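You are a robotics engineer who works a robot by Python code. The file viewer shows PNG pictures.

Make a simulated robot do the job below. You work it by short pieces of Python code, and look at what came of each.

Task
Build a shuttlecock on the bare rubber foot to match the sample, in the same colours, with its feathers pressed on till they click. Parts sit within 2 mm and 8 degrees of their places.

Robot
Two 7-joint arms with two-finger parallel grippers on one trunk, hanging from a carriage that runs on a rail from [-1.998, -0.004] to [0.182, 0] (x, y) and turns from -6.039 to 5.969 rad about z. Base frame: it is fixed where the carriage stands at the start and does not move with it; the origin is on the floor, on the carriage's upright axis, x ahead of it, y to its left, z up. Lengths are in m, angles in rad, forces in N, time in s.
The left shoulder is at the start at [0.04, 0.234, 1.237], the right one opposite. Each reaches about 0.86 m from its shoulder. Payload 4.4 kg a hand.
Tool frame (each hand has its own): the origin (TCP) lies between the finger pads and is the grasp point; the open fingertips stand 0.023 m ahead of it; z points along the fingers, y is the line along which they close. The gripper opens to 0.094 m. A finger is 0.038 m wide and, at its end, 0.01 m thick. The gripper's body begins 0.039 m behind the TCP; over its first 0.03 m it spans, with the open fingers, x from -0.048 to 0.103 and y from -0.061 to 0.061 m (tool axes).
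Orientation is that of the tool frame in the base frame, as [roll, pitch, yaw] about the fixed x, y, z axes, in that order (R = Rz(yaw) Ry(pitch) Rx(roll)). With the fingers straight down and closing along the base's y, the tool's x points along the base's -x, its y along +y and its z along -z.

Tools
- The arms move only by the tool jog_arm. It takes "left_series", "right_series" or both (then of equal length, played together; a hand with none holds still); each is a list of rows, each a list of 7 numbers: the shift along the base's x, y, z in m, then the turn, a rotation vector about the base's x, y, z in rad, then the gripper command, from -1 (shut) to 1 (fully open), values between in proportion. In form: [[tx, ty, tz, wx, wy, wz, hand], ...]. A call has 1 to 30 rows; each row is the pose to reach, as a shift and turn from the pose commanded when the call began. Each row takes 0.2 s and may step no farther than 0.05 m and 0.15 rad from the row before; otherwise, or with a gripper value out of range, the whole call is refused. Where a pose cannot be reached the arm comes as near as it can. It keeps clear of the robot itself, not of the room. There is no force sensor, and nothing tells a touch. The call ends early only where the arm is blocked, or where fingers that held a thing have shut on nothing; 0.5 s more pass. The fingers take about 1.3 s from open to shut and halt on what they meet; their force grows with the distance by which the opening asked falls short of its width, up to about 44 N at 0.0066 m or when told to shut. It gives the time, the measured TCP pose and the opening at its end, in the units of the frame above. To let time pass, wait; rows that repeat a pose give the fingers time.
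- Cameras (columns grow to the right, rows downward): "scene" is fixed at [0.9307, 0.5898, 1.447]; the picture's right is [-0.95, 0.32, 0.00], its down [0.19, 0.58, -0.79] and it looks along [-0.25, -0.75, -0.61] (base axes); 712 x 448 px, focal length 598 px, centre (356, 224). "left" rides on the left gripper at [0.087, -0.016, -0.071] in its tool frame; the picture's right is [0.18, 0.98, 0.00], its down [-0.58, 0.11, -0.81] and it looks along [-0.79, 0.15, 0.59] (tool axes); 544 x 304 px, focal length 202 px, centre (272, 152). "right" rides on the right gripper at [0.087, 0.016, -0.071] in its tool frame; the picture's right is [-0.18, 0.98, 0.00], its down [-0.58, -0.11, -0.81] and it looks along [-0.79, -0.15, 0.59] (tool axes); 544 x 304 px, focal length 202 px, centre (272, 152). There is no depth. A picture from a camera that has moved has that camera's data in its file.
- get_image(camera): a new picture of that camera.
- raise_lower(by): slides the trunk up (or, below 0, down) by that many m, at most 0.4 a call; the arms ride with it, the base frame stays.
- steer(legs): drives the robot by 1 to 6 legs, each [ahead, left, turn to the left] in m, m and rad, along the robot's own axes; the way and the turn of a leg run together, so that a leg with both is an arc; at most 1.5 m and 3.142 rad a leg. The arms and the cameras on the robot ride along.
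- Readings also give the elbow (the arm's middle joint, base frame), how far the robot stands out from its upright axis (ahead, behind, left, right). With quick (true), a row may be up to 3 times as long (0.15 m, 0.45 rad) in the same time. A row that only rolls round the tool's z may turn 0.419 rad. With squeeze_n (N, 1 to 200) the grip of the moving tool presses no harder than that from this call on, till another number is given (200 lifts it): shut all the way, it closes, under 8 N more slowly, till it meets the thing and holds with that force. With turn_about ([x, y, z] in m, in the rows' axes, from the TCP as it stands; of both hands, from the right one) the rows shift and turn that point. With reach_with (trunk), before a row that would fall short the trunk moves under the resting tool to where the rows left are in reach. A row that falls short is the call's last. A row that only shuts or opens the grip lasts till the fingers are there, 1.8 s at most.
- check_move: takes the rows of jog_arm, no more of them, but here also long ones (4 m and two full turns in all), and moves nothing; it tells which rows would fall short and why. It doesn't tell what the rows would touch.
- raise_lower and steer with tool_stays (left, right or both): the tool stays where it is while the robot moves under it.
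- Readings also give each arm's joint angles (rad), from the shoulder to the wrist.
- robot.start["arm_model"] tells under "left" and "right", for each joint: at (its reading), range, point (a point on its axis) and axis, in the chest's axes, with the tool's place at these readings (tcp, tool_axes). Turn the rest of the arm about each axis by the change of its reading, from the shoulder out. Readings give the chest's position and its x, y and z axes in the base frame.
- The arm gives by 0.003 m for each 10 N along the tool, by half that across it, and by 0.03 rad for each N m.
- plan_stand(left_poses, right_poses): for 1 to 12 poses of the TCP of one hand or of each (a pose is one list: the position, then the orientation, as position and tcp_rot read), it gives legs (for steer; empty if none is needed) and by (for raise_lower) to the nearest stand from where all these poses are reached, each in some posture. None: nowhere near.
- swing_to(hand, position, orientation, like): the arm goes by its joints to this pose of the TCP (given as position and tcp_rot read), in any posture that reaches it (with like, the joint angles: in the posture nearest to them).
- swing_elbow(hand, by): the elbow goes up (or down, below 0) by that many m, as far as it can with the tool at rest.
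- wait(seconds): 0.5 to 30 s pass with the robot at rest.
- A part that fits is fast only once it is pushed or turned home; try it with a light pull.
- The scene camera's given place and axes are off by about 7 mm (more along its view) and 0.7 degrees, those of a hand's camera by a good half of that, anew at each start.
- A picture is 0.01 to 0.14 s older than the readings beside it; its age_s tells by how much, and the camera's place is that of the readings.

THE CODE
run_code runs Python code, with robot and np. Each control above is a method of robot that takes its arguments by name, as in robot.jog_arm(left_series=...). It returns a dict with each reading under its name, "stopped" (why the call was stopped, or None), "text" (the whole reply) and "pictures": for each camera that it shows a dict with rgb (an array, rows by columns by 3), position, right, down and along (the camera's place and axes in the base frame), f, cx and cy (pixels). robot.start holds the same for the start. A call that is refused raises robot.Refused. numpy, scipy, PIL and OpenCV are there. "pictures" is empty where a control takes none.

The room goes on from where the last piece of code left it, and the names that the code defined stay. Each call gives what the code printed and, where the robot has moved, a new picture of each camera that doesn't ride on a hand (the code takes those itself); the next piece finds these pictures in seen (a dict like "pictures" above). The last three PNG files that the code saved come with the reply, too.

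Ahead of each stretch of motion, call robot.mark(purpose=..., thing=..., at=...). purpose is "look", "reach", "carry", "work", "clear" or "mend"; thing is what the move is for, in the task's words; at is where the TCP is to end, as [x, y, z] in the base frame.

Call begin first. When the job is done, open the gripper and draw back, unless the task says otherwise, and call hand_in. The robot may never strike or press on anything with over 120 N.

Request:
begin()

```text
The code runs in /workdir/runs/start0.
time_s: 0.0
left_position: [0.584, 0.2071, 1.112]
left_tcp_rot: [-3.141, 0.001, -3.14]
left_finger_gap: 0.0939
left_joint angles: [1.236, 0.548, -0.923, 1.543, 1.243, -2.011, 0.827]
left_elbow: [0.3584, 0.4087, 1.149]
right_position: [0.4978, -0.2729, 1.0859]
right_tcp_rot: [3.141, 0.0, -3.141]
right_finger_gap: 0.094
right_joint angles: [1.042, 0.806, -0.813, 1.906, 1.321, -2.011, 0.906]
right_elbow: [0.2889, -0.4868, 1.1169]
trunk travel left (down, up): [-0.374, 0.396]
robot x, y, heading: [0.0008, -0.0016, -0.002]
stands out: [0.64, 0.094, 0.492, 0.572]
chest position: [0.0001, 0.0003, 1.2367]
chest axes: [[1.0, 0.0, 0.0], [0.0, 1.0, 0.0], [0.0, 0.0, 1.0]]
at 0 s; pictures: scene
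```

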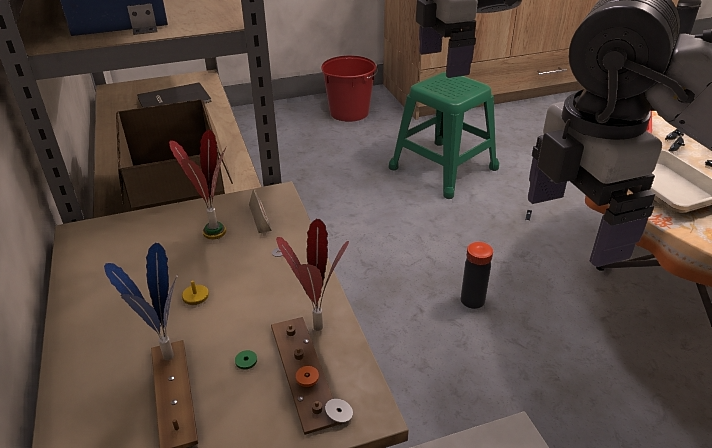

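```python
from PIL import Image
import cv2
print(robot.start.keys())
print(robot.start['text'])
p=robot.start['pictures']['scene']
print({k:v for k,v in p.items() if k!='rgb'})
def save(rgb,name,box=None,s=1):
    im=Image.fromarray(np.asarray(rgb).astype(np.uint8))
    if box: im=im.crop(box)
    im=im.resize((int(im.width*s),int(im.height*s)),Image.LANCZOS)
    im.save(name)
save(p['rgb'],'a.png',(80,110,420,448),3.5)
L=robot.get_image(camera='left'); Rr=robot.get_image(camera='right')
print(L['text'])
save(L['pictures']['left']['rgb'],'l.png',None,2)
save(Rr['pictures']['right']['rgb'],'r.png',None,2)
print(robot.start['arm_model'])
```

```text
dict_keys(['stopped', 'text', 'time_s', 'left_position', 'left_tcp_rot', 'left_finger_gap', 'left_joint angles', 'left_elbow', 'right_position', 'right_tcp_rot', 'right_finger_gap', 'right_joint angles', 'right_elbow', 'trunk travel left (down, up)', 'robot x, y, heading', 'stands out', 'chest position', 'chest axes', 'pictures', 'arm_model'])
time_s: 0.0
left_position: [0.584, 0.2071, 1.112]
left_tcp_rot: [-3.141, 0.001, -3.14]
left_finger_gap: 0.0939
left_joint angles: [1.236, 0.548, -0.923, 1.543, 1.243, -2.011, 0.827]
left_elbow: [0.3584, 0.4087, 1.149]
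right_position: [0.4978, -0.2729, 1.0859]
right_tcp_rot: [3.141, 0.0, -3.141]
right_finger_gap: 0.094
right_joint angles: [1.042, 0.806, -0.813, 1.906, 1.321, -2.011, 0.906]
right_elbow: [0.2889, -0.4868, 1.1169]
trunk travel left (down, up): [-0.374, 0.396]
robot x, y, heading: [0.0008, -0.0016, -0.002]
stands out: [0.64, 0.094, 0.492, 0.572]
chest position: [0.0001, 0.0003, 1.2367]
chest axes: [[1.0, 0.0, 0.0], [0.0, 1.0, 0.0], [0.0, 0.0, 1.0]]
{'position': array([0.9307, 0.5898, 1.447 ]), 'right': array([-0.9483,  0.3174,  0.    ]), 'down': array([ 0.1932,  0.5773, -0.7933]), 'along': array([-0.2518, -0.7523, -0.6088]), 'f': 598.5, 'cx': 356.0, 'cy': 224.0, 'age_s': 0.027}
taken
{'left': {'at': [1.23604, 0.54751, -0.92363, 1.54339, 1.24198, -2.0101, 0.82816], 'range': [[-1.15192, 2.96706], [-0.40143, 2.56563], [-2.56563, 2.56563], [0.03491, 2.51327], [-2.86234, 2.86234], [-2.00713, 2.00713], [-3.00197, 3.00197]], 'point': [[0.04, 0.1614, 0.0], [0.04, 0.2344, 0.0], [0.1306, 0.2928, -0.0315], [0.3605, 0.408, -0.0915], [0.449, 0.3554, -0.0563], [0.5844, 0.2078, 0.0378], [0.5844, 0.2078, -0.0172]], 'axis': [[0.0, -1.0, 0.0], [0.3285, 0.0, 0.9445], [-0.8065, -0.5205, 0.2805], [0.0343, -0.5148, -0.8566], [-0.6122, 0.6667, -0.4252], [-0.7366, -0.6763, 0.0], [0.0001, 0.0, 1.0]], 'slides': [False, False, False, False, False, False, False], 'tcp': [0.5844, 0.2078, -0.1242], 'tool_axes': [[-1.0, -0.0001, 0.0001], [-0.0001, 1.0, 0.0], [-0.0001, 0.0, -1.0]]}, 'right': {'at': [1.04109, 0.80564, -0.8135, 1.90625, 1.32139, -2.00992, 0.90565], 'range': [[-1.15192, 2.96706], [-0.40143, 2.56563], [-2.56563, 2.56563], [0.03491, 2.51327], [-2.86234, 2.86234], [-2.00713, 2.00713], [-3.00197, 3.00197]], 'point': [[0.04, -0.1614, 0.0], [0.04, -0.2343, 0.0], [0.1072, -0.3154, -0.0393], [0.2889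, -0.4887, -0.1208], [0.3729, -0.4306, -0.0835], [0.4964, -0.2728, 0.0106], [0.4964, -0.2729, -0.0444]], 'axis': [[0.0, -1.0, 0.0], [-0.5052, 0.0, -0.863], [0.5978, -0.7212, -0.35], [-0.0604, -0.4758, 0.8775], [0.5581, 0.7127, 0.4249], [0.7871, -0.6168, 0.001], [0.0006, -0.0008, -1.0]], 'slides': [False, False, False, False, False, False, False], 'tcp': [0.4965, -0.273, -0.1514], 'tool_axes': [[-1.0, -0.0004, -0.0006], [-0.0004, 1.0, -0.0008], [0.0006, -0.0008, -1.0]]}}
at 0 s; pictures: a.png, l.png, r.png
```

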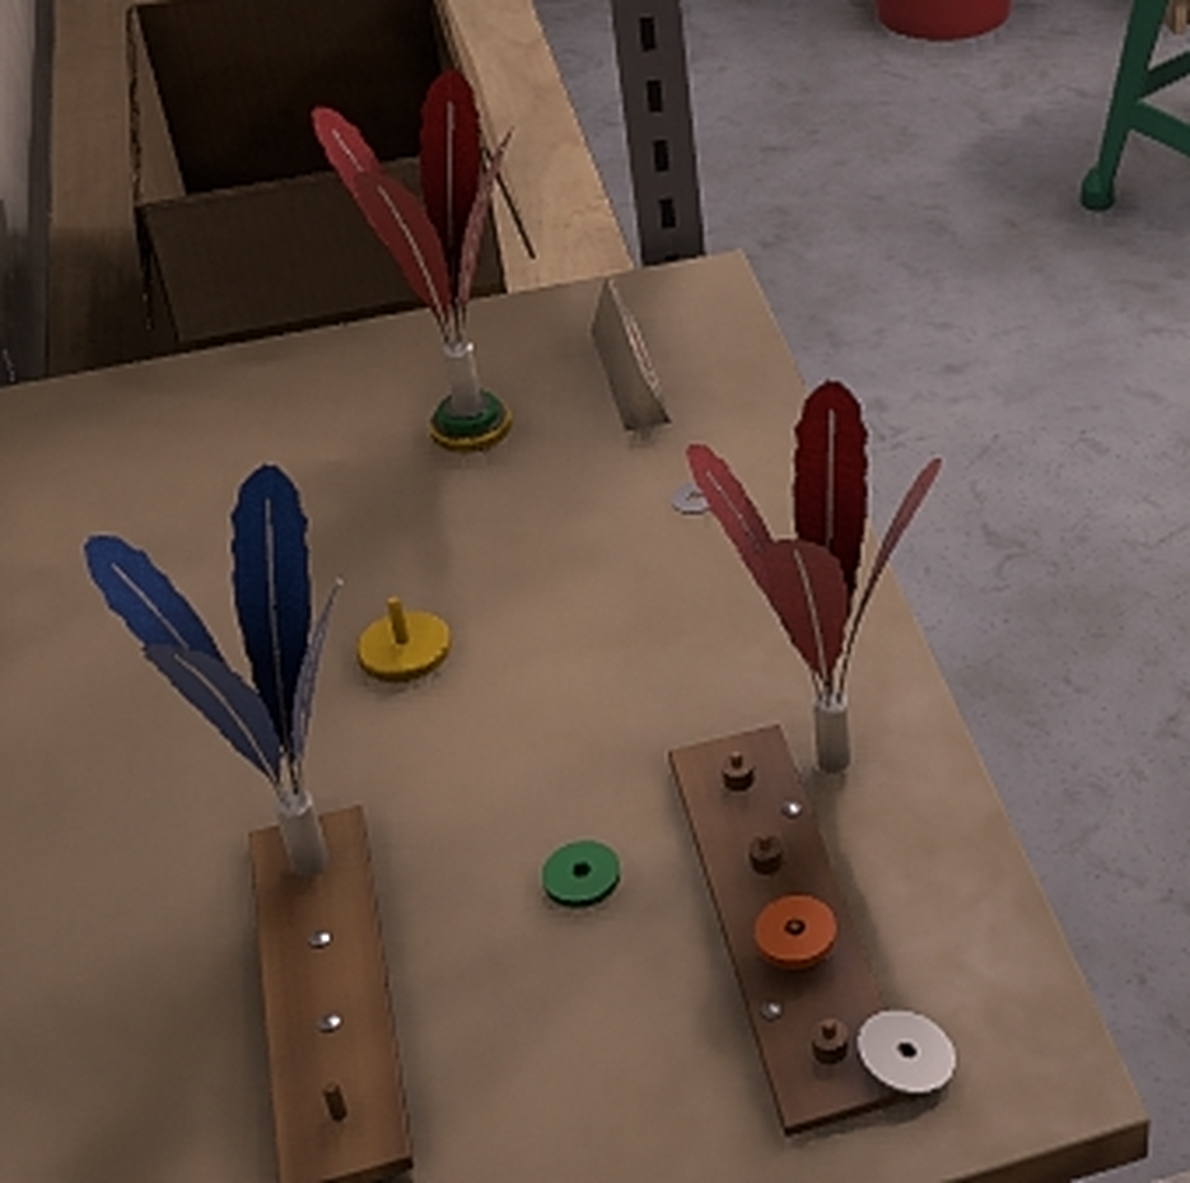

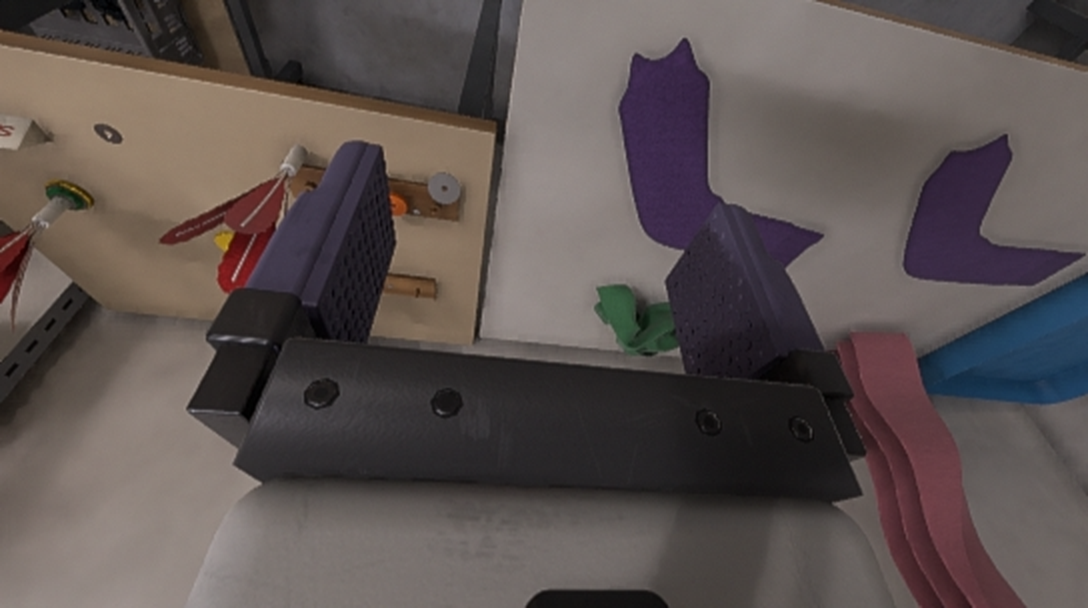

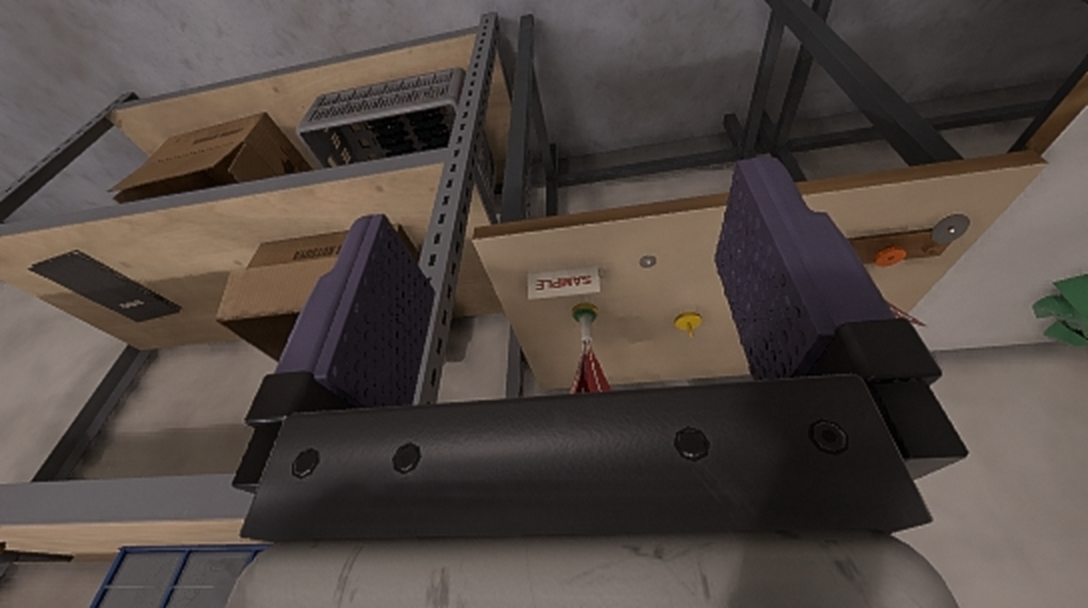

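```python
S0=p; L0=L['pictures']['left']; R0=Rr['pictures']['right']
# average several scene frames
def avg(cam,n=8):
    ims=[robot.get_image(camera=cam)['pictures'][cam] for i in range(n)]
    o=dict(ims[0]); o['rgb']=np.mean([i['rgb'].astype(float) for i in ims],0)
    return o
S0=avg('scene',12); L0=avg('left'); R0=avg('right')
def tile(items,name,cols=3,size=400,interp=Image.BICUBIC):
    rows=(len(items)+cols-1)//cols
    out=Image.new('RGB',(cols*size,rows*size))
    for i,(rgb,cx,cy,h) in enumerate(items):
        im=Image.fromarray(np.clip(rgb,0,255).astype(np.uint8)).crop((cx-h,cy-h,cx+h,cy+h)).resize((size,size),interp)
        out.paste(im,((i%cols)*size,(i//cols)*size))
    out.save(name)
g=lambda a:255*(np.clip(a/255,0,1))**0.7
tile([(g(S0['rgb']),214,224,20),(g(S0['rgb']),195,292,20),(g(S0['rgb']),246,360,20),(g(S0['rgb']),278,252,20),(g(S0['rgb']),307,376,20),(g(S0['rgb']),330,410,25)],'a.png')
tile([(g(L0['rgb']),32,100,20),(g(R0['rgb']),293,160,20),(g(L0['rgb']),54,66,20),(g(L0['rgb']),220,96,20),(g(R0['rgb']),470,118,20),(g(R0['rgb']),334,146,25)],'l.png')
for c in (L0,R0): print({k:v for k,v in c.items() if k!='rgb'})
```

```text
{'position': array([0.4982, 0.1903, 1.1841]), 'right': array([-0.1844,  0.9829, -0.0013]), 'down': array([0.5805, 0.11  , 0.8068]), 'along': array([ 0.7931,  0.148 , -0.591 ]), 'f': 202.3, 'cx': 272.0, 'cy': 152.0, 'age_s': 0.025}
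{'position': array([ 0.4097, -0.2573,  1.1561]), 'right': array([ 0.1829,  0.9831, -0.001 ]), 'down': array([ 0.5802, -0.1071,  0.8074]), 'along': array([ 0.7937, -0.1483, -0.59  ]), 'f': 202.3, 'cx': 272.0, 'cy': 152.0, 'age_s': 0.038}
at 0 s; pictures: a.png, l.png
```

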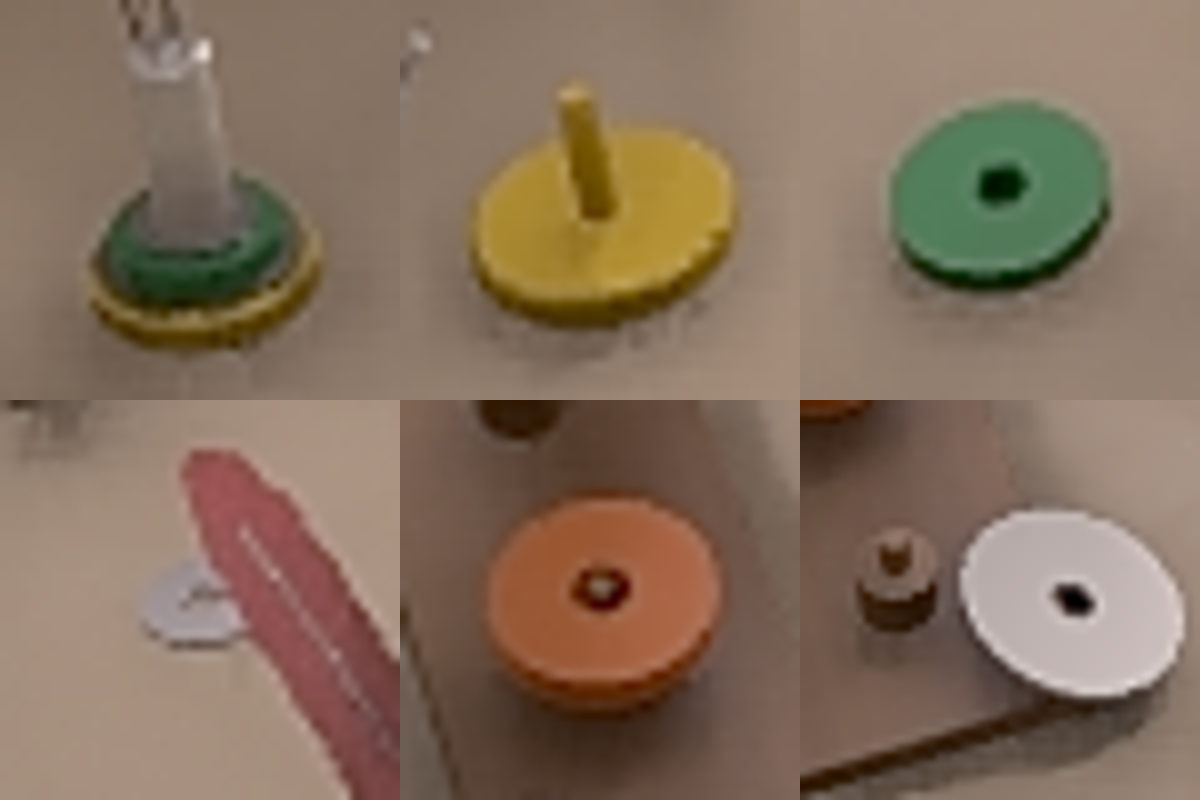

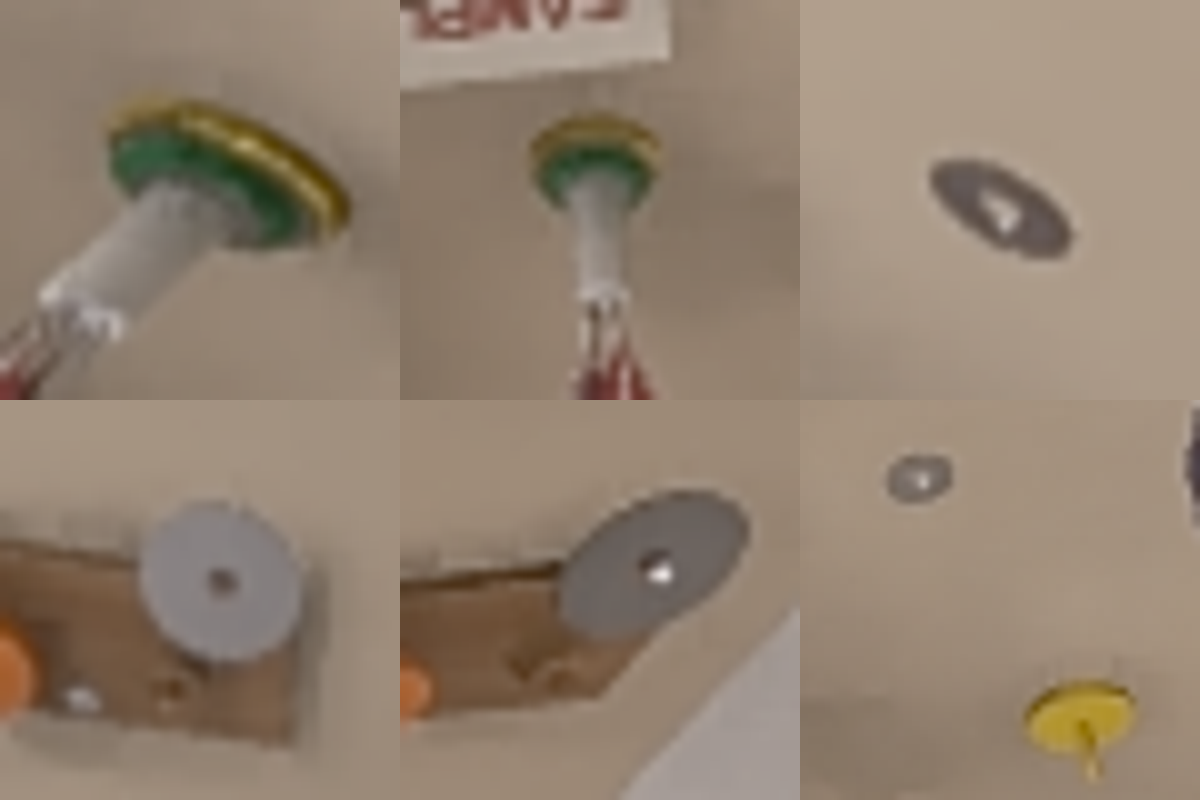

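```python
from scipy.spatial.transform import Rotation as Rot
from scipy.optimize import least_squares
def ray(c,u,v):
    d=c['along']+c['right']*(u-c['cx'])/c['f']+c['down']*(v-c['cy'])/c['f']
    return np.array(c['position']),d/np.linalg.norm(d)
def proj(c,P):
    d=np.asarray(P)-c['position']
    z=d@c['along']
    return np.stack([c['cx']+c['f']*(d@c['right'])/z,c['cy']+c['f']*(d@c['down'])/z],-1)
def tri(obs):
    A=np.zeros((3,3));b=np.zeros(3)
    for c,u,v in obs:
        o,d=ray(c,u,v); M=np.eye(3)-np.outer(d,d);A+=M;b+=M@o
    P=np.linalg.solve(A,b)
    return P,[np.round(proj(c,P)-[u,v],1) for c,u,v in obs]
def onz(c,u,v,z):
    o,d=ray(c,u,v);return o+d*(z-o[2])/d[2]
np.set_printoptions(precision=4,suppress=True)
print('big',tri([(S0,305+275/8,385+199/8),(L0,200+22.2,76+18.1),(R0,450+25.5,98+16.6)]))
print('small',tri([(S0,258+20.3,232+20.2),(L0,34+20.1,46+20.9),(R0,309+120/8,121+78/8)]))
print('foot tip',tri([(S0,175+17.4,272+9.3),(R0,309+294/8,121+375/8)]))
print('foot base',tri([(S0,175+20.2,272+21.2),(R0,309+282/8,121+321/8)]))
print('sample tube top',tri([(S0,194+17,204+5.5),(L0,12+8.3,80+31),(R0,273+20.2,140+29.8)]))
print('table corner near',tri([(S0,408,430),(L0,248,66),(R0,523,81)]))
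print('table corner far',tri([(S0,292,182),(R0,237,119)]))
print('orange',tri([(S0,307,375),(R0,445,128)]))
```

```text
big (array([0.8087, 0.1417, 0.8071]), [array([-4.3, -7.8]), array([4. , 1.3]), array([-0.3, -3.2])])
small (array([ 0.8098, -0.1962,  0.7995]), [array([-1.7, -6.6]), array([6.1, 1.7]), array([ 0.1, -3.1])])
foot tip (array([ 0.9587, -0.1293,  0.8286]), [array([-3.9, -4.1]), array([ 1.4, -2.5])])
foot base (array([ 0.9587, -0.1286,  0.8041]), [array([-4., -4.]), array([ 1.4, -2.5])])
sample tube top (array([ 0.9026, -0.2876,  0.8493]), [array([-1.2, -7.4]), array([6.1, 1.3]), array([ 0.1, -3.3])])
table corner near (array([0.7357, 0.1919, 0.7972]), [array([-4.8, -6.4]), array([3.8, 1.6]), array([ 0.3, -3.5])])
table corner far (array([ 0.7385, -0.4029,  0.7911]), [array([-2.6, -3. ]), array([ 1.4, -2.9])])
orange (array([0.8373, 0.0921, 0.8173]), [array([-4.2, -2.3]), array([ 2.1, -2.1])])
at 0 s; pictures: none, as the robot has not moved
```

```python
g2=lambda a:255*(np.clip(a/255,0,1))**0.5
save(g2(S0['rgb']),'a.png',(500,60,712,290),5)
save(g2(S0['rgb']),'l.png',(400,0,530,90),8)
save(g(S0['rgb']),'r.png',(260,300,380,445),8)
down=[np.pi,0,np.pi]
poses=[[0.959,-0.129,0.83]+down,[0.959,-0.129,0.88]+down,[0.81,0.14,0.825]+down,[0.81,-0.196,0.822]+down,[0.91,0.03,0.822]+down]
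print(robot.plan_stand(right_poses=poses)['text'])
print(robot.plan_stand(left_poses=poses)['text'])
```

```text
legs: [[0.1791, 0.0004, 0.0], [0.0, 0.0, 1.047]]
by: -0.2
legs: [[0.1791, 0.0004, 0.0], [0.0, 0.0, -1.571]]
by: -0.1
at 0 s; pictures: scene, a.png, l.png, r.png
```

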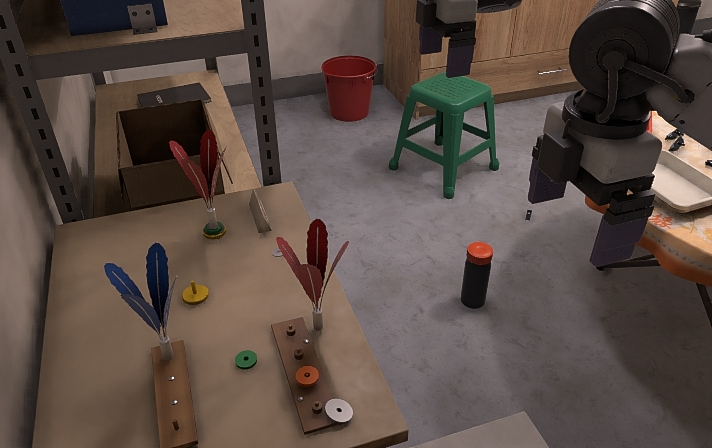

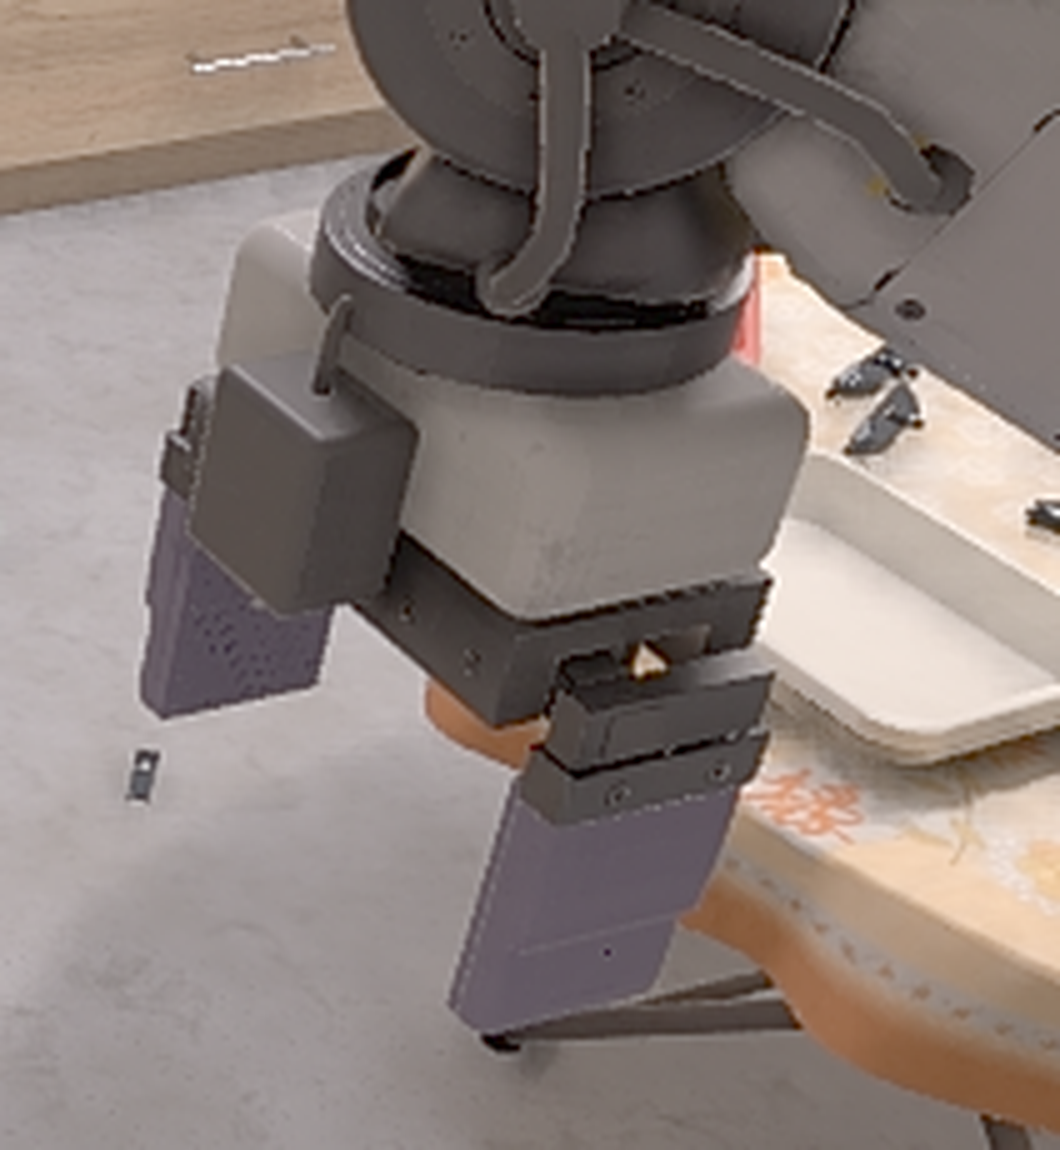

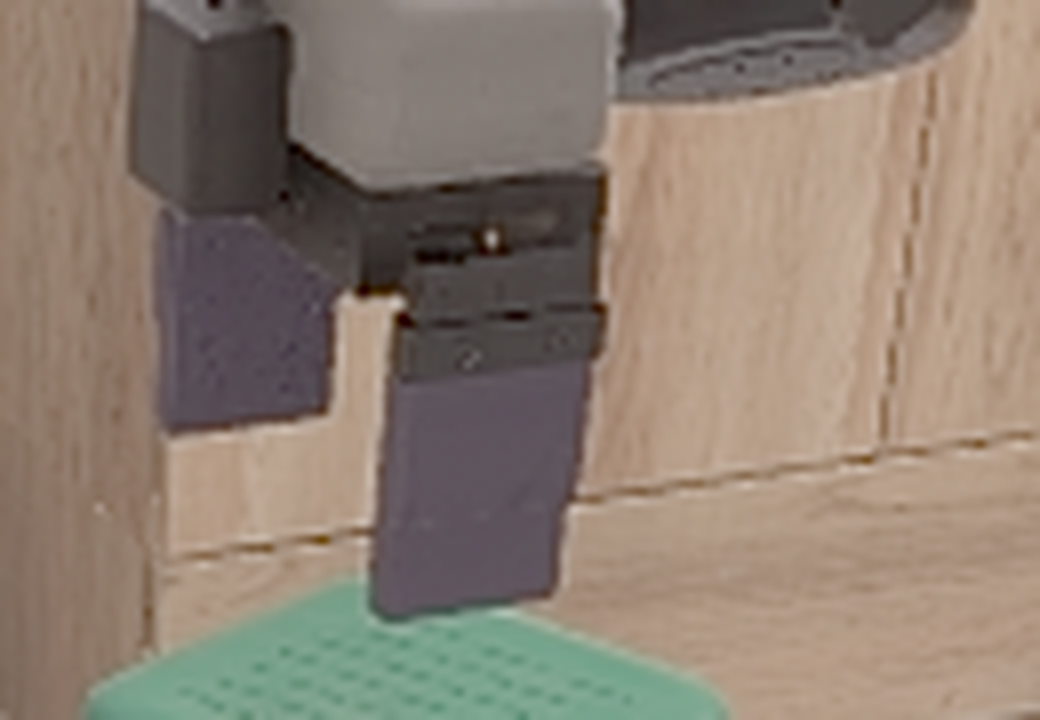

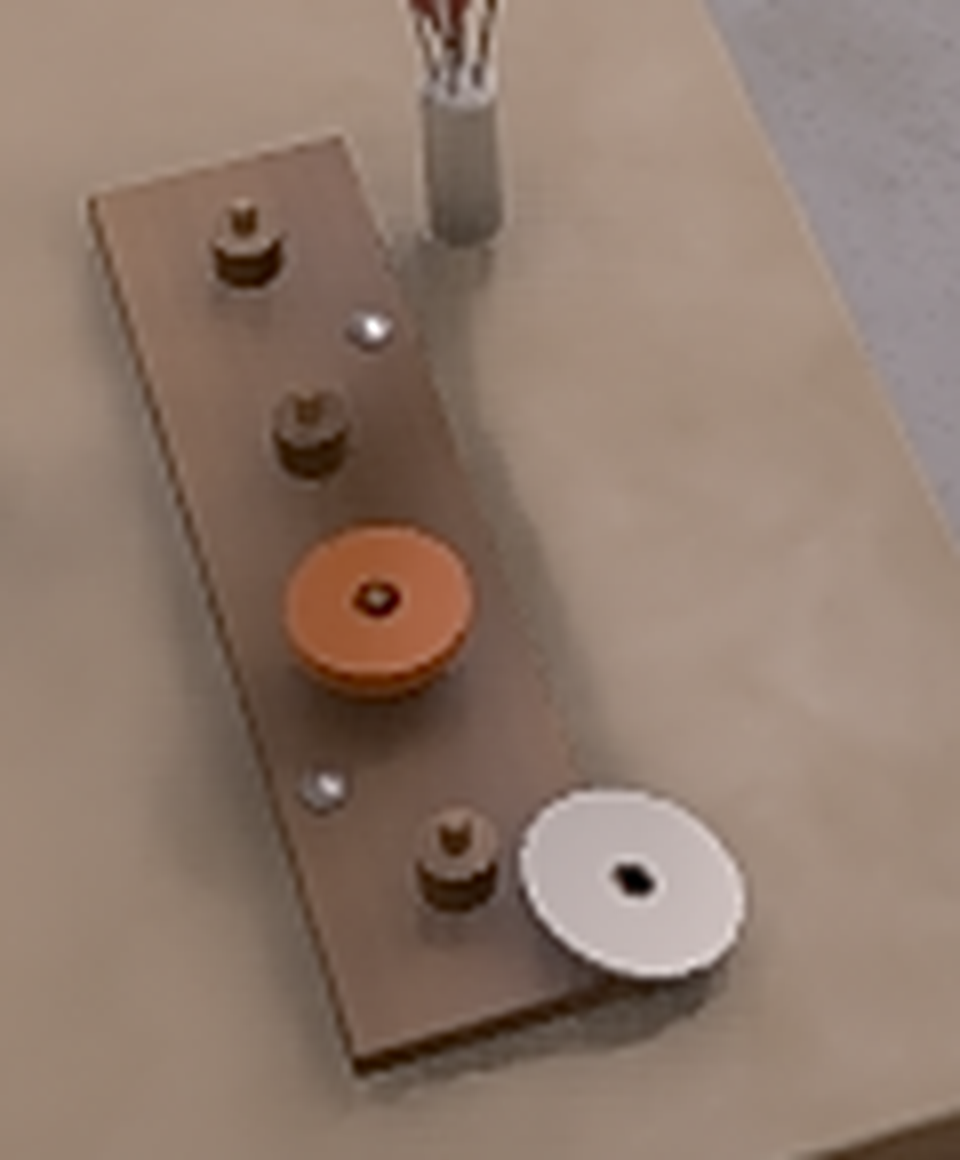

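```python
def grid(rgb,name,box,s,step=5,marks=None,gam=0.7):
    x0,y0,x1,y1=box
    a=255*(np.clip(np.asarray(rgb,float)/255,0,1))**gam
    im=np.array(Image.fromarray(a.astype(np.uint8)).crop(box).resize((int((x1-x0)*s),int((y1-y0)*s)),Image.BICUBIC)).copy()
    if step:
        for x in range((x0//step+1)*step,x1,step):
            X=int((x-x0)*s); cv2.line(im,(X,0),(X,8),(255,255,0),1); cv2.putText(im,str(x),(X-12,20),0,0.35,(255,255,0),1)
        for y in range((y0//step+1)*step,y1,step):
            Y=int((y-y0)*s); cv2.line(im,(0,Y),(8,Y),(255,255,0),1); cv2.putText(im,str(y),(10,Y+4),0,0.35,(255,255,0),1)
    if marks is not None:
        cols=[(255,0,0),(0,255,255),(255,0,255),(0,255,0),(0,0,255),(255,255,255)]
        for k,m in enumerate(marks):
            for u,v in np.atleast_2d(m):
                if np.isfinite(u) and abs(u)<5000 and abs(v)<5000:
                    cv2.circle(im,(int(round(((u-x0)*s-0.5)*16)),int(round(((v-y0)*s-0.5)*16))),20,cols[k%6],-1,cv2.LINE_AA,4)
    if name: Image.fromarray(im).save(name)
    return im
grid(L0['rgb'],'l.png',(0,10,260,190),5,10)
grid(R0['rgb'],'r.png',(225,60,544,210),4.5,10)
print(proj(S0,L0['position']),proj(S0,R0['position']))
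```

```text
[653.7661 112.9894] [498.5387  -3.1793]
at 0 s; pictures: l.png, r.png
```

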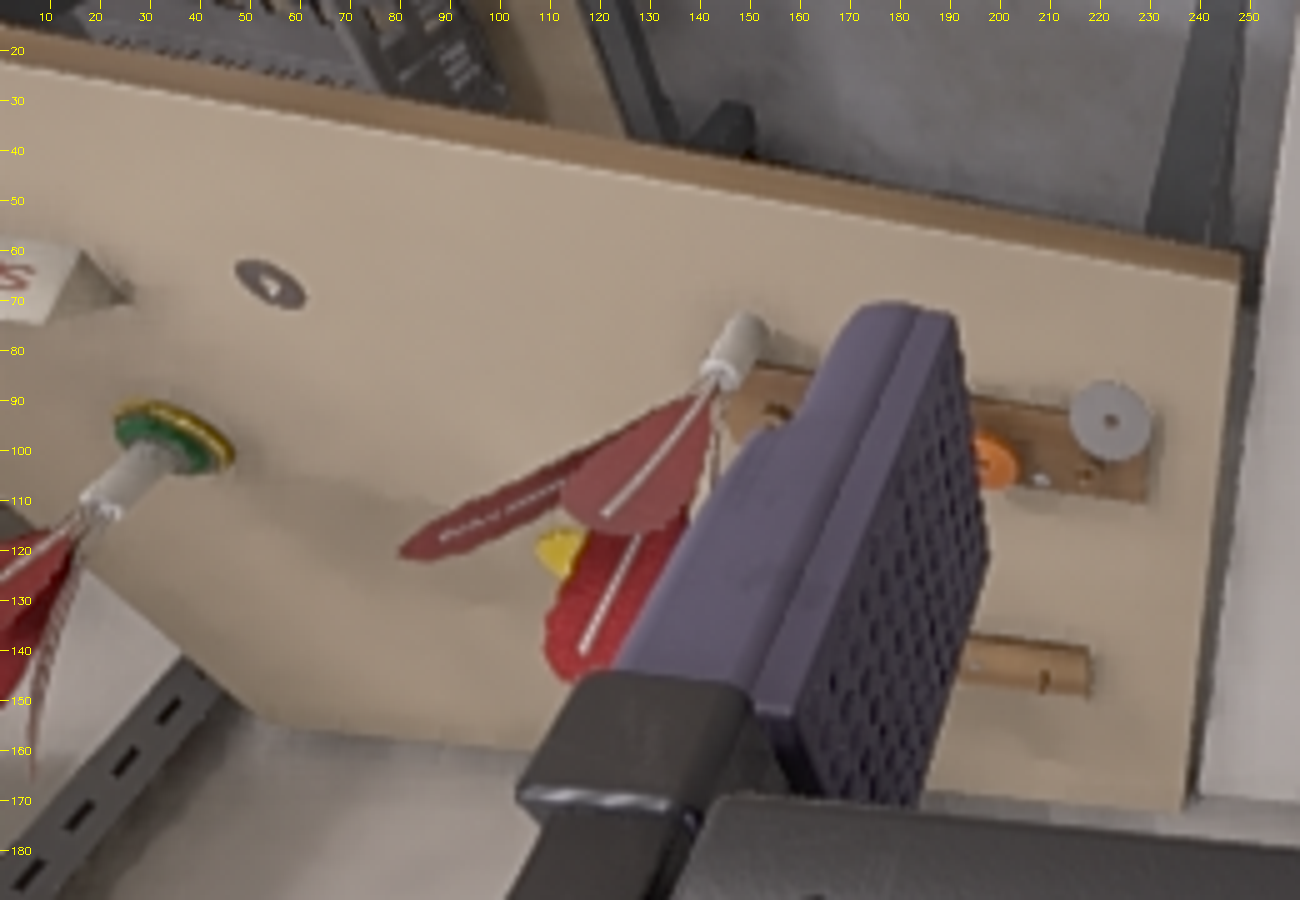

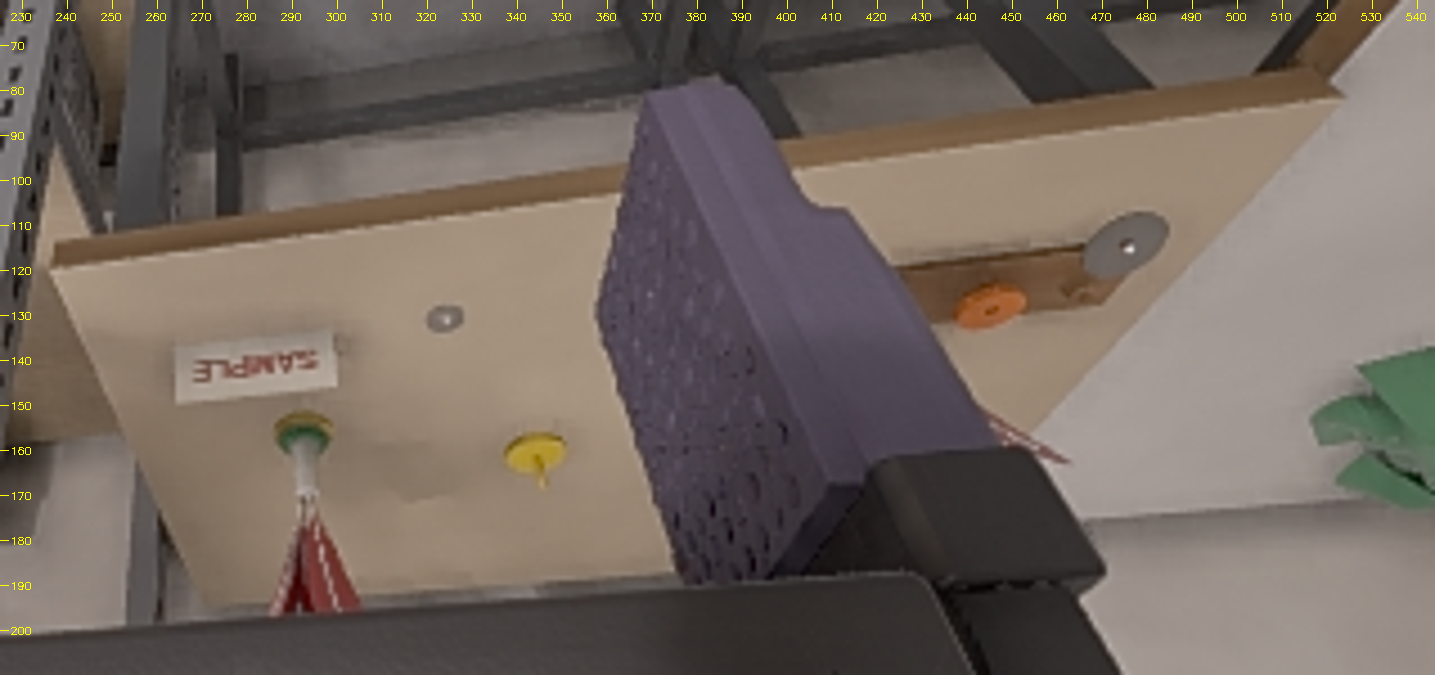

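```python
def corr(c,e):
    # e: 3 shift in camera axes, 3 rotvec in camera axes
    M=np.stack([c['right'],c['down'],c['along']],1)
    U,_,Vt=np.linalg.svd(M);M=U@Vt
    M2=M@Rot.from_rotvec(e[3:]).as_matrix()
    o=dict(c);o['position']=np.array(c['position'])+M@e[:3];o['right'],o['down'],o['along']=M2.T
    return o
def Rm(rpy): return Rot.from_euler('xyz',rpy).as_matrix()
st=robot.start
TL=(np.array(st['left_position']),Rm(st['left_tcp_rot']));TR=(np.array(st['right_position']),Rm(st['right_tcp_rot']))
tp=lambda T,q:T[0]+T[1]@np.array(q)
pts={
'big':dict(S=(339.3,409.9),L=(222.2,94.1),R=(475.5,114.4)),
'small':dict(S=(278.3,252.2),L=(54.1,66.8),R=(324,130.8)),
'foottip':dict(S=(192.4,281.3),R=(345.8,167.9)),
'foot':dict(S=(195.4,293.3),R=(344.3,161.1)),
'stube':dict(S=(211,209.5),L=(20.3,111),R=(293.3,169.8)),
'c1':dict(S=(407.7,430.3),L=(248,66.4),R=(523.5,81)),
'c2':dict(S=(292,181.3),R=(236.3,119.6)),
'c3':dict(S=(56,224.5),L=(52,154),R=(271.5,195)),
'orange':dict(S=(307.3,375),R=(445.3,128.3),L=(197,102.8)),
'rtube':dict(S=(317.6,311),L=(144.2,84.8)),
'rtubeb':dict(S=(318,327.3),L=(149.6,76)),
'screw':dict(S=(300.4,398.4),L=(208.2,105.8)),
'b1':dict(S=(304.3,432.4),L=(229.2,110.4),R=(470.2,127.6)),
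'b2':dict(S=(197.3,440.8),L=(218,139.7)),
}
known=[('S',tp(TL,[-.019,-.047,.023]),(532,203.6)),('S',tp(TL,[.019,-.047,.023]),(563.6,196.6)),
('S',tp(TR,[-.019,-.047,.023]),(420.8,54.4)),('S',tp(TR,[.019,-.047,.023]),(441,51.3))]
names=list(pts);cams=dict(S=S0,L=L0,R=R0)
X0=np.concatenate([np.zeros(18),[0.8]]+[tri([(cams[k],*uv) for k,uv in pts[n].items()])[0] for n in names])
def res(X):
    C={k:corr(cams[k],X[6*i:6*i+6]) for i,k in enumerate('SLR')}
    r=[X[:3]/[.005,.005,.01],X[3:6]/.01,X[6:9]/.003,X[9:12]/.006,X[12:15]/.003,X[15:18]/.006]
    for j,n in enumerate(names):
        P=X[19+3*j:22+3*j]
        for k,uv in pts[n].items(): r.append((proj(C[k],P)-uv)/0.4)
        if n in('c1','c2','c3','rtubeb'): r.append([(P[2]-X[18])/.0005])
        if n=='small': r.append([(P[2]-X[18]-.0015)/.0005])
    for k,P,uv in known: r.append((proj(C[k],P)-uv)/1.2)
    return np.concatenate(r)
s=least_squares(res,X0,loss='soft_l1');X=s.x
print(s.cost,X[:18].reshape(3,6),X[18])
cov=np.linalg.inv(s.jac.T@s.jac);print('sd z',np.sqrt(cov[18,18]))
C={k:corr(cams[k],X[6*i:6*i+6]) for i,k in enumerate('SLR')}
for j,n in enumerate(names):
    P=X[19+3*j:22+3*j];print(n,P,[np.round(proj(C[k],P)-uv,1) for k,uv in pts[n].items()])
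for k,P,uv in known: print(proj(C[k],P)-uv)
eS=X[:6].copy();eR=X[12:18].copy();ZT=X[18]
print('green',onz(C['S'],246,358.5,ZT+.004))
print('blue tube',onz(C['S'],168,357,ZT+.005))
for uv in [(271,324.7),(302.7,317.2),(304.3,432.4)]: print('board',onz(C['S'],*uv,ZT+.006))
for q in ([.019,.047,.023],[-.019,.047,.023],[.019,-.047,.023],[-.019,-.047,.023]): print(q,proj(C['R'],tp(TR,q)),proj(R0,tp(TR,q)))
```

```text
17.433755420430415 [[-0.0058 -0.0011  0.0041  0.0108 -0.0033  0.0085]
 [ 0.0001 -0.0004  0.0008 -0.01    0.0105 -0.0032]
 [ 0.0001 -0.0005  0.001   0.0055 -0.0066 -0.0018]] 0.7982470643228506
sd z 0.003282569507789812
big [0.8126 0.1383 0.8071] [array([-0.1, -0.1]), array([0.2, 0. ]), array([-0. , -0.2])]
small [ 0.8152 -0.2001  0.7999] [array([-0.1,  0.2]), array([-0.1,  0. ]), array([ 0. , -0.1])]
foottip [ 0.9598 -0.1382  0.8307] [array([0., 0.]), array([-0.,  0.])]
foot [ 0.9595 -0.1377  0.8061] [array([-0., -0.]), array([ 0., -0.])]
stube [ 0.9085 -0.291   0.8501] [array([-0.2, -0.1]), array([-0.1, -0. ]), array([ 0.4, -0.4])]
c1 [0.7397 0.1882 0.7982] [array([0.2, 0.1]), array([-0.3,  0.4]), array([-0., -0.])]
c2 [ 0.7393 -0.4114  0.7981] [array([ 0.2, -0. ]), array([-0. ,  0.5])]
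c3 [ 1.1781 -0.4135  0.7982] [array([ 0.2, -0.1]), array([0.8, 0.5]), array([-1.3, -0.1])]
orange [0.8384 0.0822 0.8191] [array([0.1, 0.1]), array([0. , 0.4]), array([-0.2, -0.2])]
rtube [ 0.7972 -0.0128  0.8331] [array([-0.1, -0.2]), array([ 0.2, -0.2])]
rtubeb [ 0.7982 -0.0142  0.7984] [array([-0.3, -0.1]), array([ 0.3, -1.2])]
screw [0.8545 0.1051 0.8065] [array([-0.1, -0.1]), array([ 0.2, -0.1])]
b1 [0.8622 0.1543 0.8053] [array([0., 0.]), array([-0.2,  0.2]), array([ 0. , -0.1])]
b2 [0.9871 0.1234 0.8049] [array([0.1, 0.1]), array([-0.6,  0.3])]
[-0.1554 -0.0704]
[-0.1904  0.0574]
[-0.0661  0.0556]
[0.0368 0.3372]
green [0.9085 0.0133 0.8022]
blue tube [ 1.0103 -0.0238  0.8032]
board [ 0.8626 -0.036   0.8042]
board [ 0.815  -0.0354  0.8042]
board [0.8621 0.1535 0.8042]
[0.019, 0.047, 0.023] [358.0646  79.3317] [355.8895  77.8918]
[-0.019, 0.047, 0.023] [349.572  129.1314] [347.6159 127.3738]
[0.019, -0.047, 0.023] [190.0291 105.2519] [189.1424 103.6807]
[-0.019, -0.047, 0.023] [216.2783 144.9379] [215.3243 143.3087]
at 0 s; pictures: none, as the robot has not moved
```

```python
a=grid(R0['rgb'],None,(130,90,240,210),6,10,gam=0.55)
b=grid(R0['rgb'],None,(340,70,450,190),6,10,gam=0.55)
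Image.fromarray(np.hstack([a,b])).save('r.png')
a=grid(L0['rgb'],None,(110,60,220,180),6,10,gam=0.55)
b=grid(L0['rgb'],None,(320,80,430,200),6,10,gam=0.55)
Image.fromarray(np.hstack([a,b])).save('l.png')
```

```text
at 0 s; pictures: r.png, l.png
```

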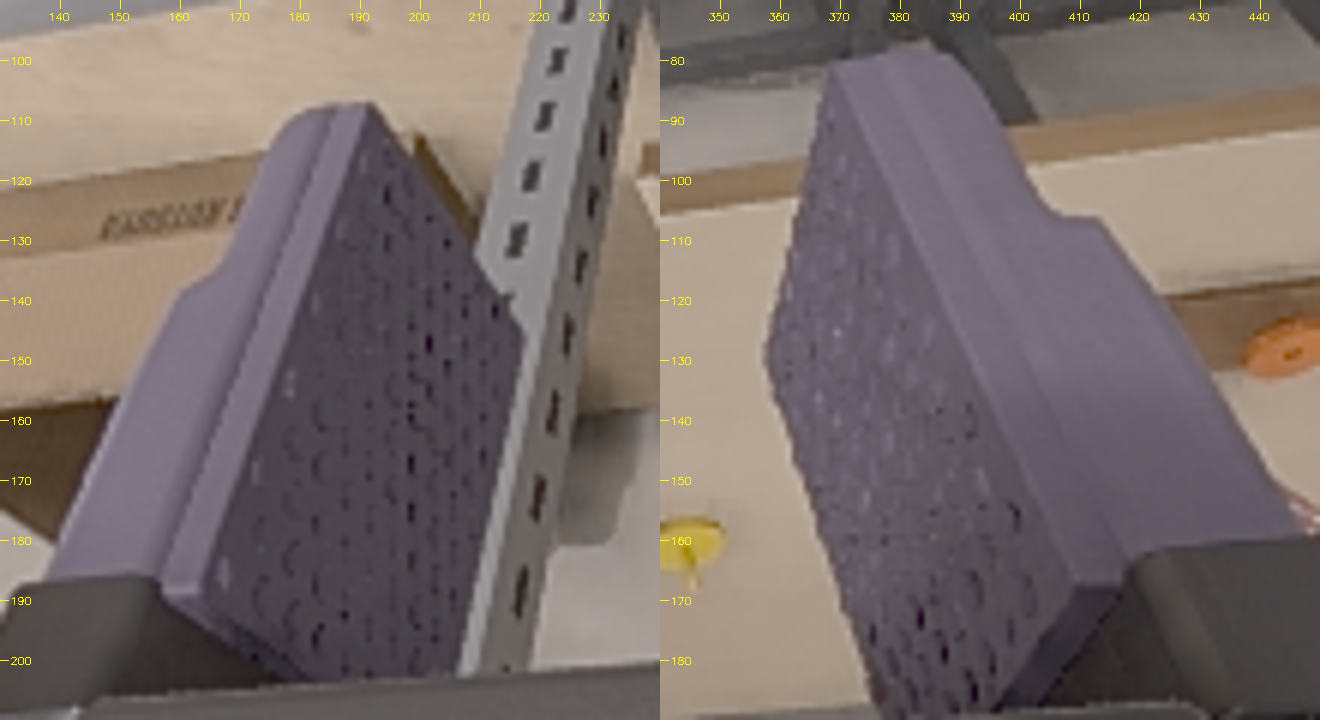

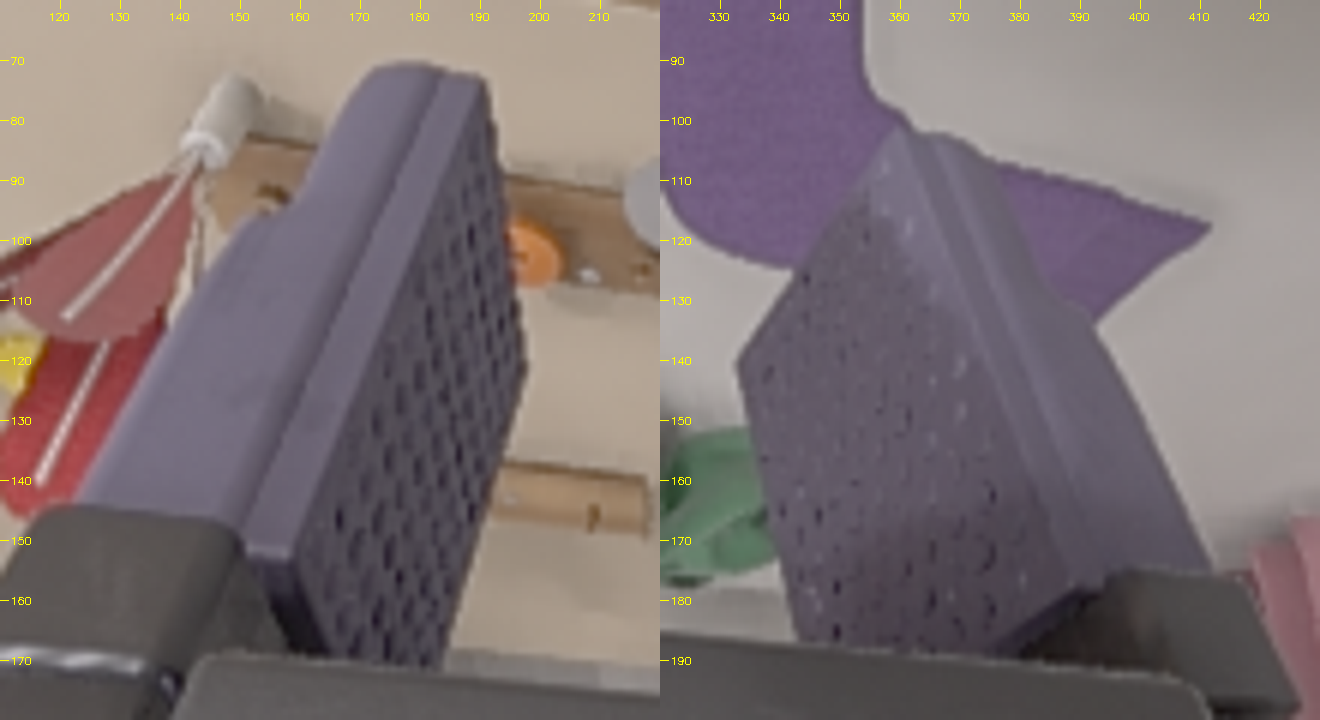

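```python
fing={'R':[((1,-1,'t'),(192,106.7)),((-1,-1,'t'),(217.6,145.3)),((1,-1,'b'),(163.3,189)),((1,1,'t'),(368.3,80.3)),((-1,1,'t'),(357.3,130.3)),((1,1,'b'),(409,167.7))],
'L':[((1,-1,'t'),(190.7,72.6)),((-1,-1,'t'),(198.3,121.7)),((1,-1,'b'),(158.3,152.2)),((1,1,'t'),(359.3,100.8)),((-1,1,'t'),(332.5,140.2)),((1,1,'b'),(388.8,178.3))]}
def res(X,show=False):
    C={k:corr(cams[k],X[6*i:6*i+6]) for i,k in enumerate('SLR')}
    r=[X[:3]/[.005,.005,.01],X[3:6]/.01,X[6:9]/[.003,.003,.006],X[9:12]/.007,X[12:15]/[.003,.003,.006],X[15:18]/.007]
    for j,n in enumerate(names):
        P=X[19+3*j:22+3*j]
        for k,uv in pts[n].items(): r.append((proj(C[k],P)-uv)/0.4)
        if n in('c1','c2','c3'): r.append([(P[2]-X[18])/.0005])
        if n=='small': r.append([(P[2]-X[18]-.0015)/.0005])
    for k,P,uv in known: r.append((proj(C[k],P)-uv)/1.2)
    hw,zt,zb=X[-3:]
    r.append([(hw-.019)/.0005,(zt-.023)/.0004])
    for k,T in (('R',TR),('L',TL)):
        for (sx,sy,w),uv in fing[k]:
            e=proj(C[k],tp(T,[sx*hw,sy*.047,zt if w=='t' else zb]))-uv
            r.append(e/0.4)
            if show: print(k,sx,sy,w,e)
    return np.concatenate(r)
s=least_squares(res,np.r_[X[:19+3*len(names)],.019,.023,-.025],loss='soft_l1');X=s.x
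print(s.cost,X[:18].reshape(3,6),X[18],X[-3:]);res(X,True)
cov=np.linalg.inv(s.jac.T@s.jac);print('sd z',np.sqrt(cov[18,18]))
C={k:corr(cams[k],X[6*i:6*i+6]) for i,k in enumerate('SLR')}
for j,n in enumerate(names):
    P=X[19+3*j:22+3*j];print(n,P,[np.round(proj(C[k],P)-uv,1) for k,uv in pts[n].items()])
eS=X[:6].copy();eR=X[12:18].copy();eL=X[6:12].copy();ZT=X[18]
print('cam in tool',TR[1].T@(C['R']['position']-TR[0]),TL[1].T@(C['L']['position']-TL[0]))
print('green',onz(C['S'],246,358.5,ZT+.004))
for a,b in [((278,237.3),(80.5,121)),((349,241),(120,116.5))]: print('feather',tri([(C['S'],*a),(C['L'],*b)]))
for a,b in [((318,218.7),(80.5,121)),((305,264),(116,146))]: print('feather',tri([(C['S'],*a),(C['L'],*b)]))
```

```text
26.33591479650422 [[-0.0027 -0.0012  0.0092  0.0113 -0.006   0.0076]
 [-0.0017 -0.001   0.0017 -0.0054  0.0112 -0.0074]
 [-0.0039 -0.0023  0.006   0.0033  0.0022 -0.0033]] 0.7983397363278144 [ 0.0182  0.023  -0.0276]
R 1 -1 t [ 0.1477 -0.0698]
R -1 -1 t [0.0109 0.6759]
R 1 -1 b [-0.0819 -0.201 ]
R 1 1 t [-0.0092  0.2461]
R -1 1 t [-0.2958 -0.3555]
R 1 1 b [0.1005 0.0187]
L 1 -1 t [ 0.3323 -0.2766]
L -1 -1 t [-0.4674  0.2705]
L 1 -1 b [-0.0496  0.8177]
L 1 1 t [0.0958 0.1436]
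L -1 1 t [-0.1589 -0.2905]
L 1 1 b [ 0.0284 -0.6733]
sd z 0.001917947612034769
big [0.8105 0.1363 0.8069] [array([-0.1, -0.1]), array([0.2, 0.1]), array([ 0. , -0.2])]
small [ 0.8141 -0.2008  0.8001] [array([-0.2,  0.2]), array([-0. , -0.2]), array([-0. , -0.1])]
foottip [ 0.9577 -0.1383  0.831 ] [array([0., 0.]), array([-0. ,  0.1])]
foot [ 0.9575 -0.1376  0.8067] [array([0., 0.]), array([-0.,  0.])]
stube [ 0.9071 -0.2903  0.8508] [array([-0.2, -0.1]), array([-0.1, -0.1]), array([ 0.3, -0.2])]
c1 [0.7378 0.1858 0.7981] [array([ 0.1, -0. ]), array([-0.3,  0.4]), array([ 0.1, -0. ])]
c2 [ 0.7392 -0.4104  0.7984] [array([0.1, 0.3]), array([-0.2,  0.3])]
c3 [ 1.1762 -0.4128  0.7983] [array([ 0.2, -0.1]), array([0.5, 0.5]), array([-2.1, -0.1])]
orange [0.8363 0.0805 0.8189] [array([0. , 0.1]), array([0.1, 0.3]), array([-0.3, -0.2])]
rtube [ 0.7956 -0.0138  0.8334] [array([-0.1, -0.2]), array([ 0.3, -0.2])]
rtubeb [ 0.7968 -0.0137  0.801 ] [array([-0.2, -0.4]), array([ 0.8, -0.4])]
screw [0.8523 0.1033 0.8063] [array([-0.1, -0.1]), array([ 0.2, -0.1])]
b1 [0.8598 0.1525 0.8053] [array([0.1, 0.1]), array([-0.2,  0.3]), array([-0. , -0.2])]
b2 [0.9844 0.1214 0.8041] [array([0.1, 0.2]), array([-0.8,  0.3])]
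cam in tool [ 0.0854  0.0112 -0.0648] [ 0.0847 -0.0183 -0.0704]
green [0.9063 0.0122 0.8023]
feather (array([ 0.8279, -0.0981,  0.9174]), [array([-0.8, -2.9]), array([ 2.6, -1.2])])
feather (array([0.7528, 0.0081, 0.964 ]), [array([0.4, 0.9]), array([-0.8,  0.5])])
feather (array([ 0.7767, -0.0557,  0.962 ]), [array([0.1, 0.2]), array([-0.2,  0.1])])
feather (array([ 0.8144, -0.0025,  0.9601]), [array([ -4.2, -14.7]), array([11.7, -6.2])])
at 0 s; pictures: none, as the robot has not moved
```

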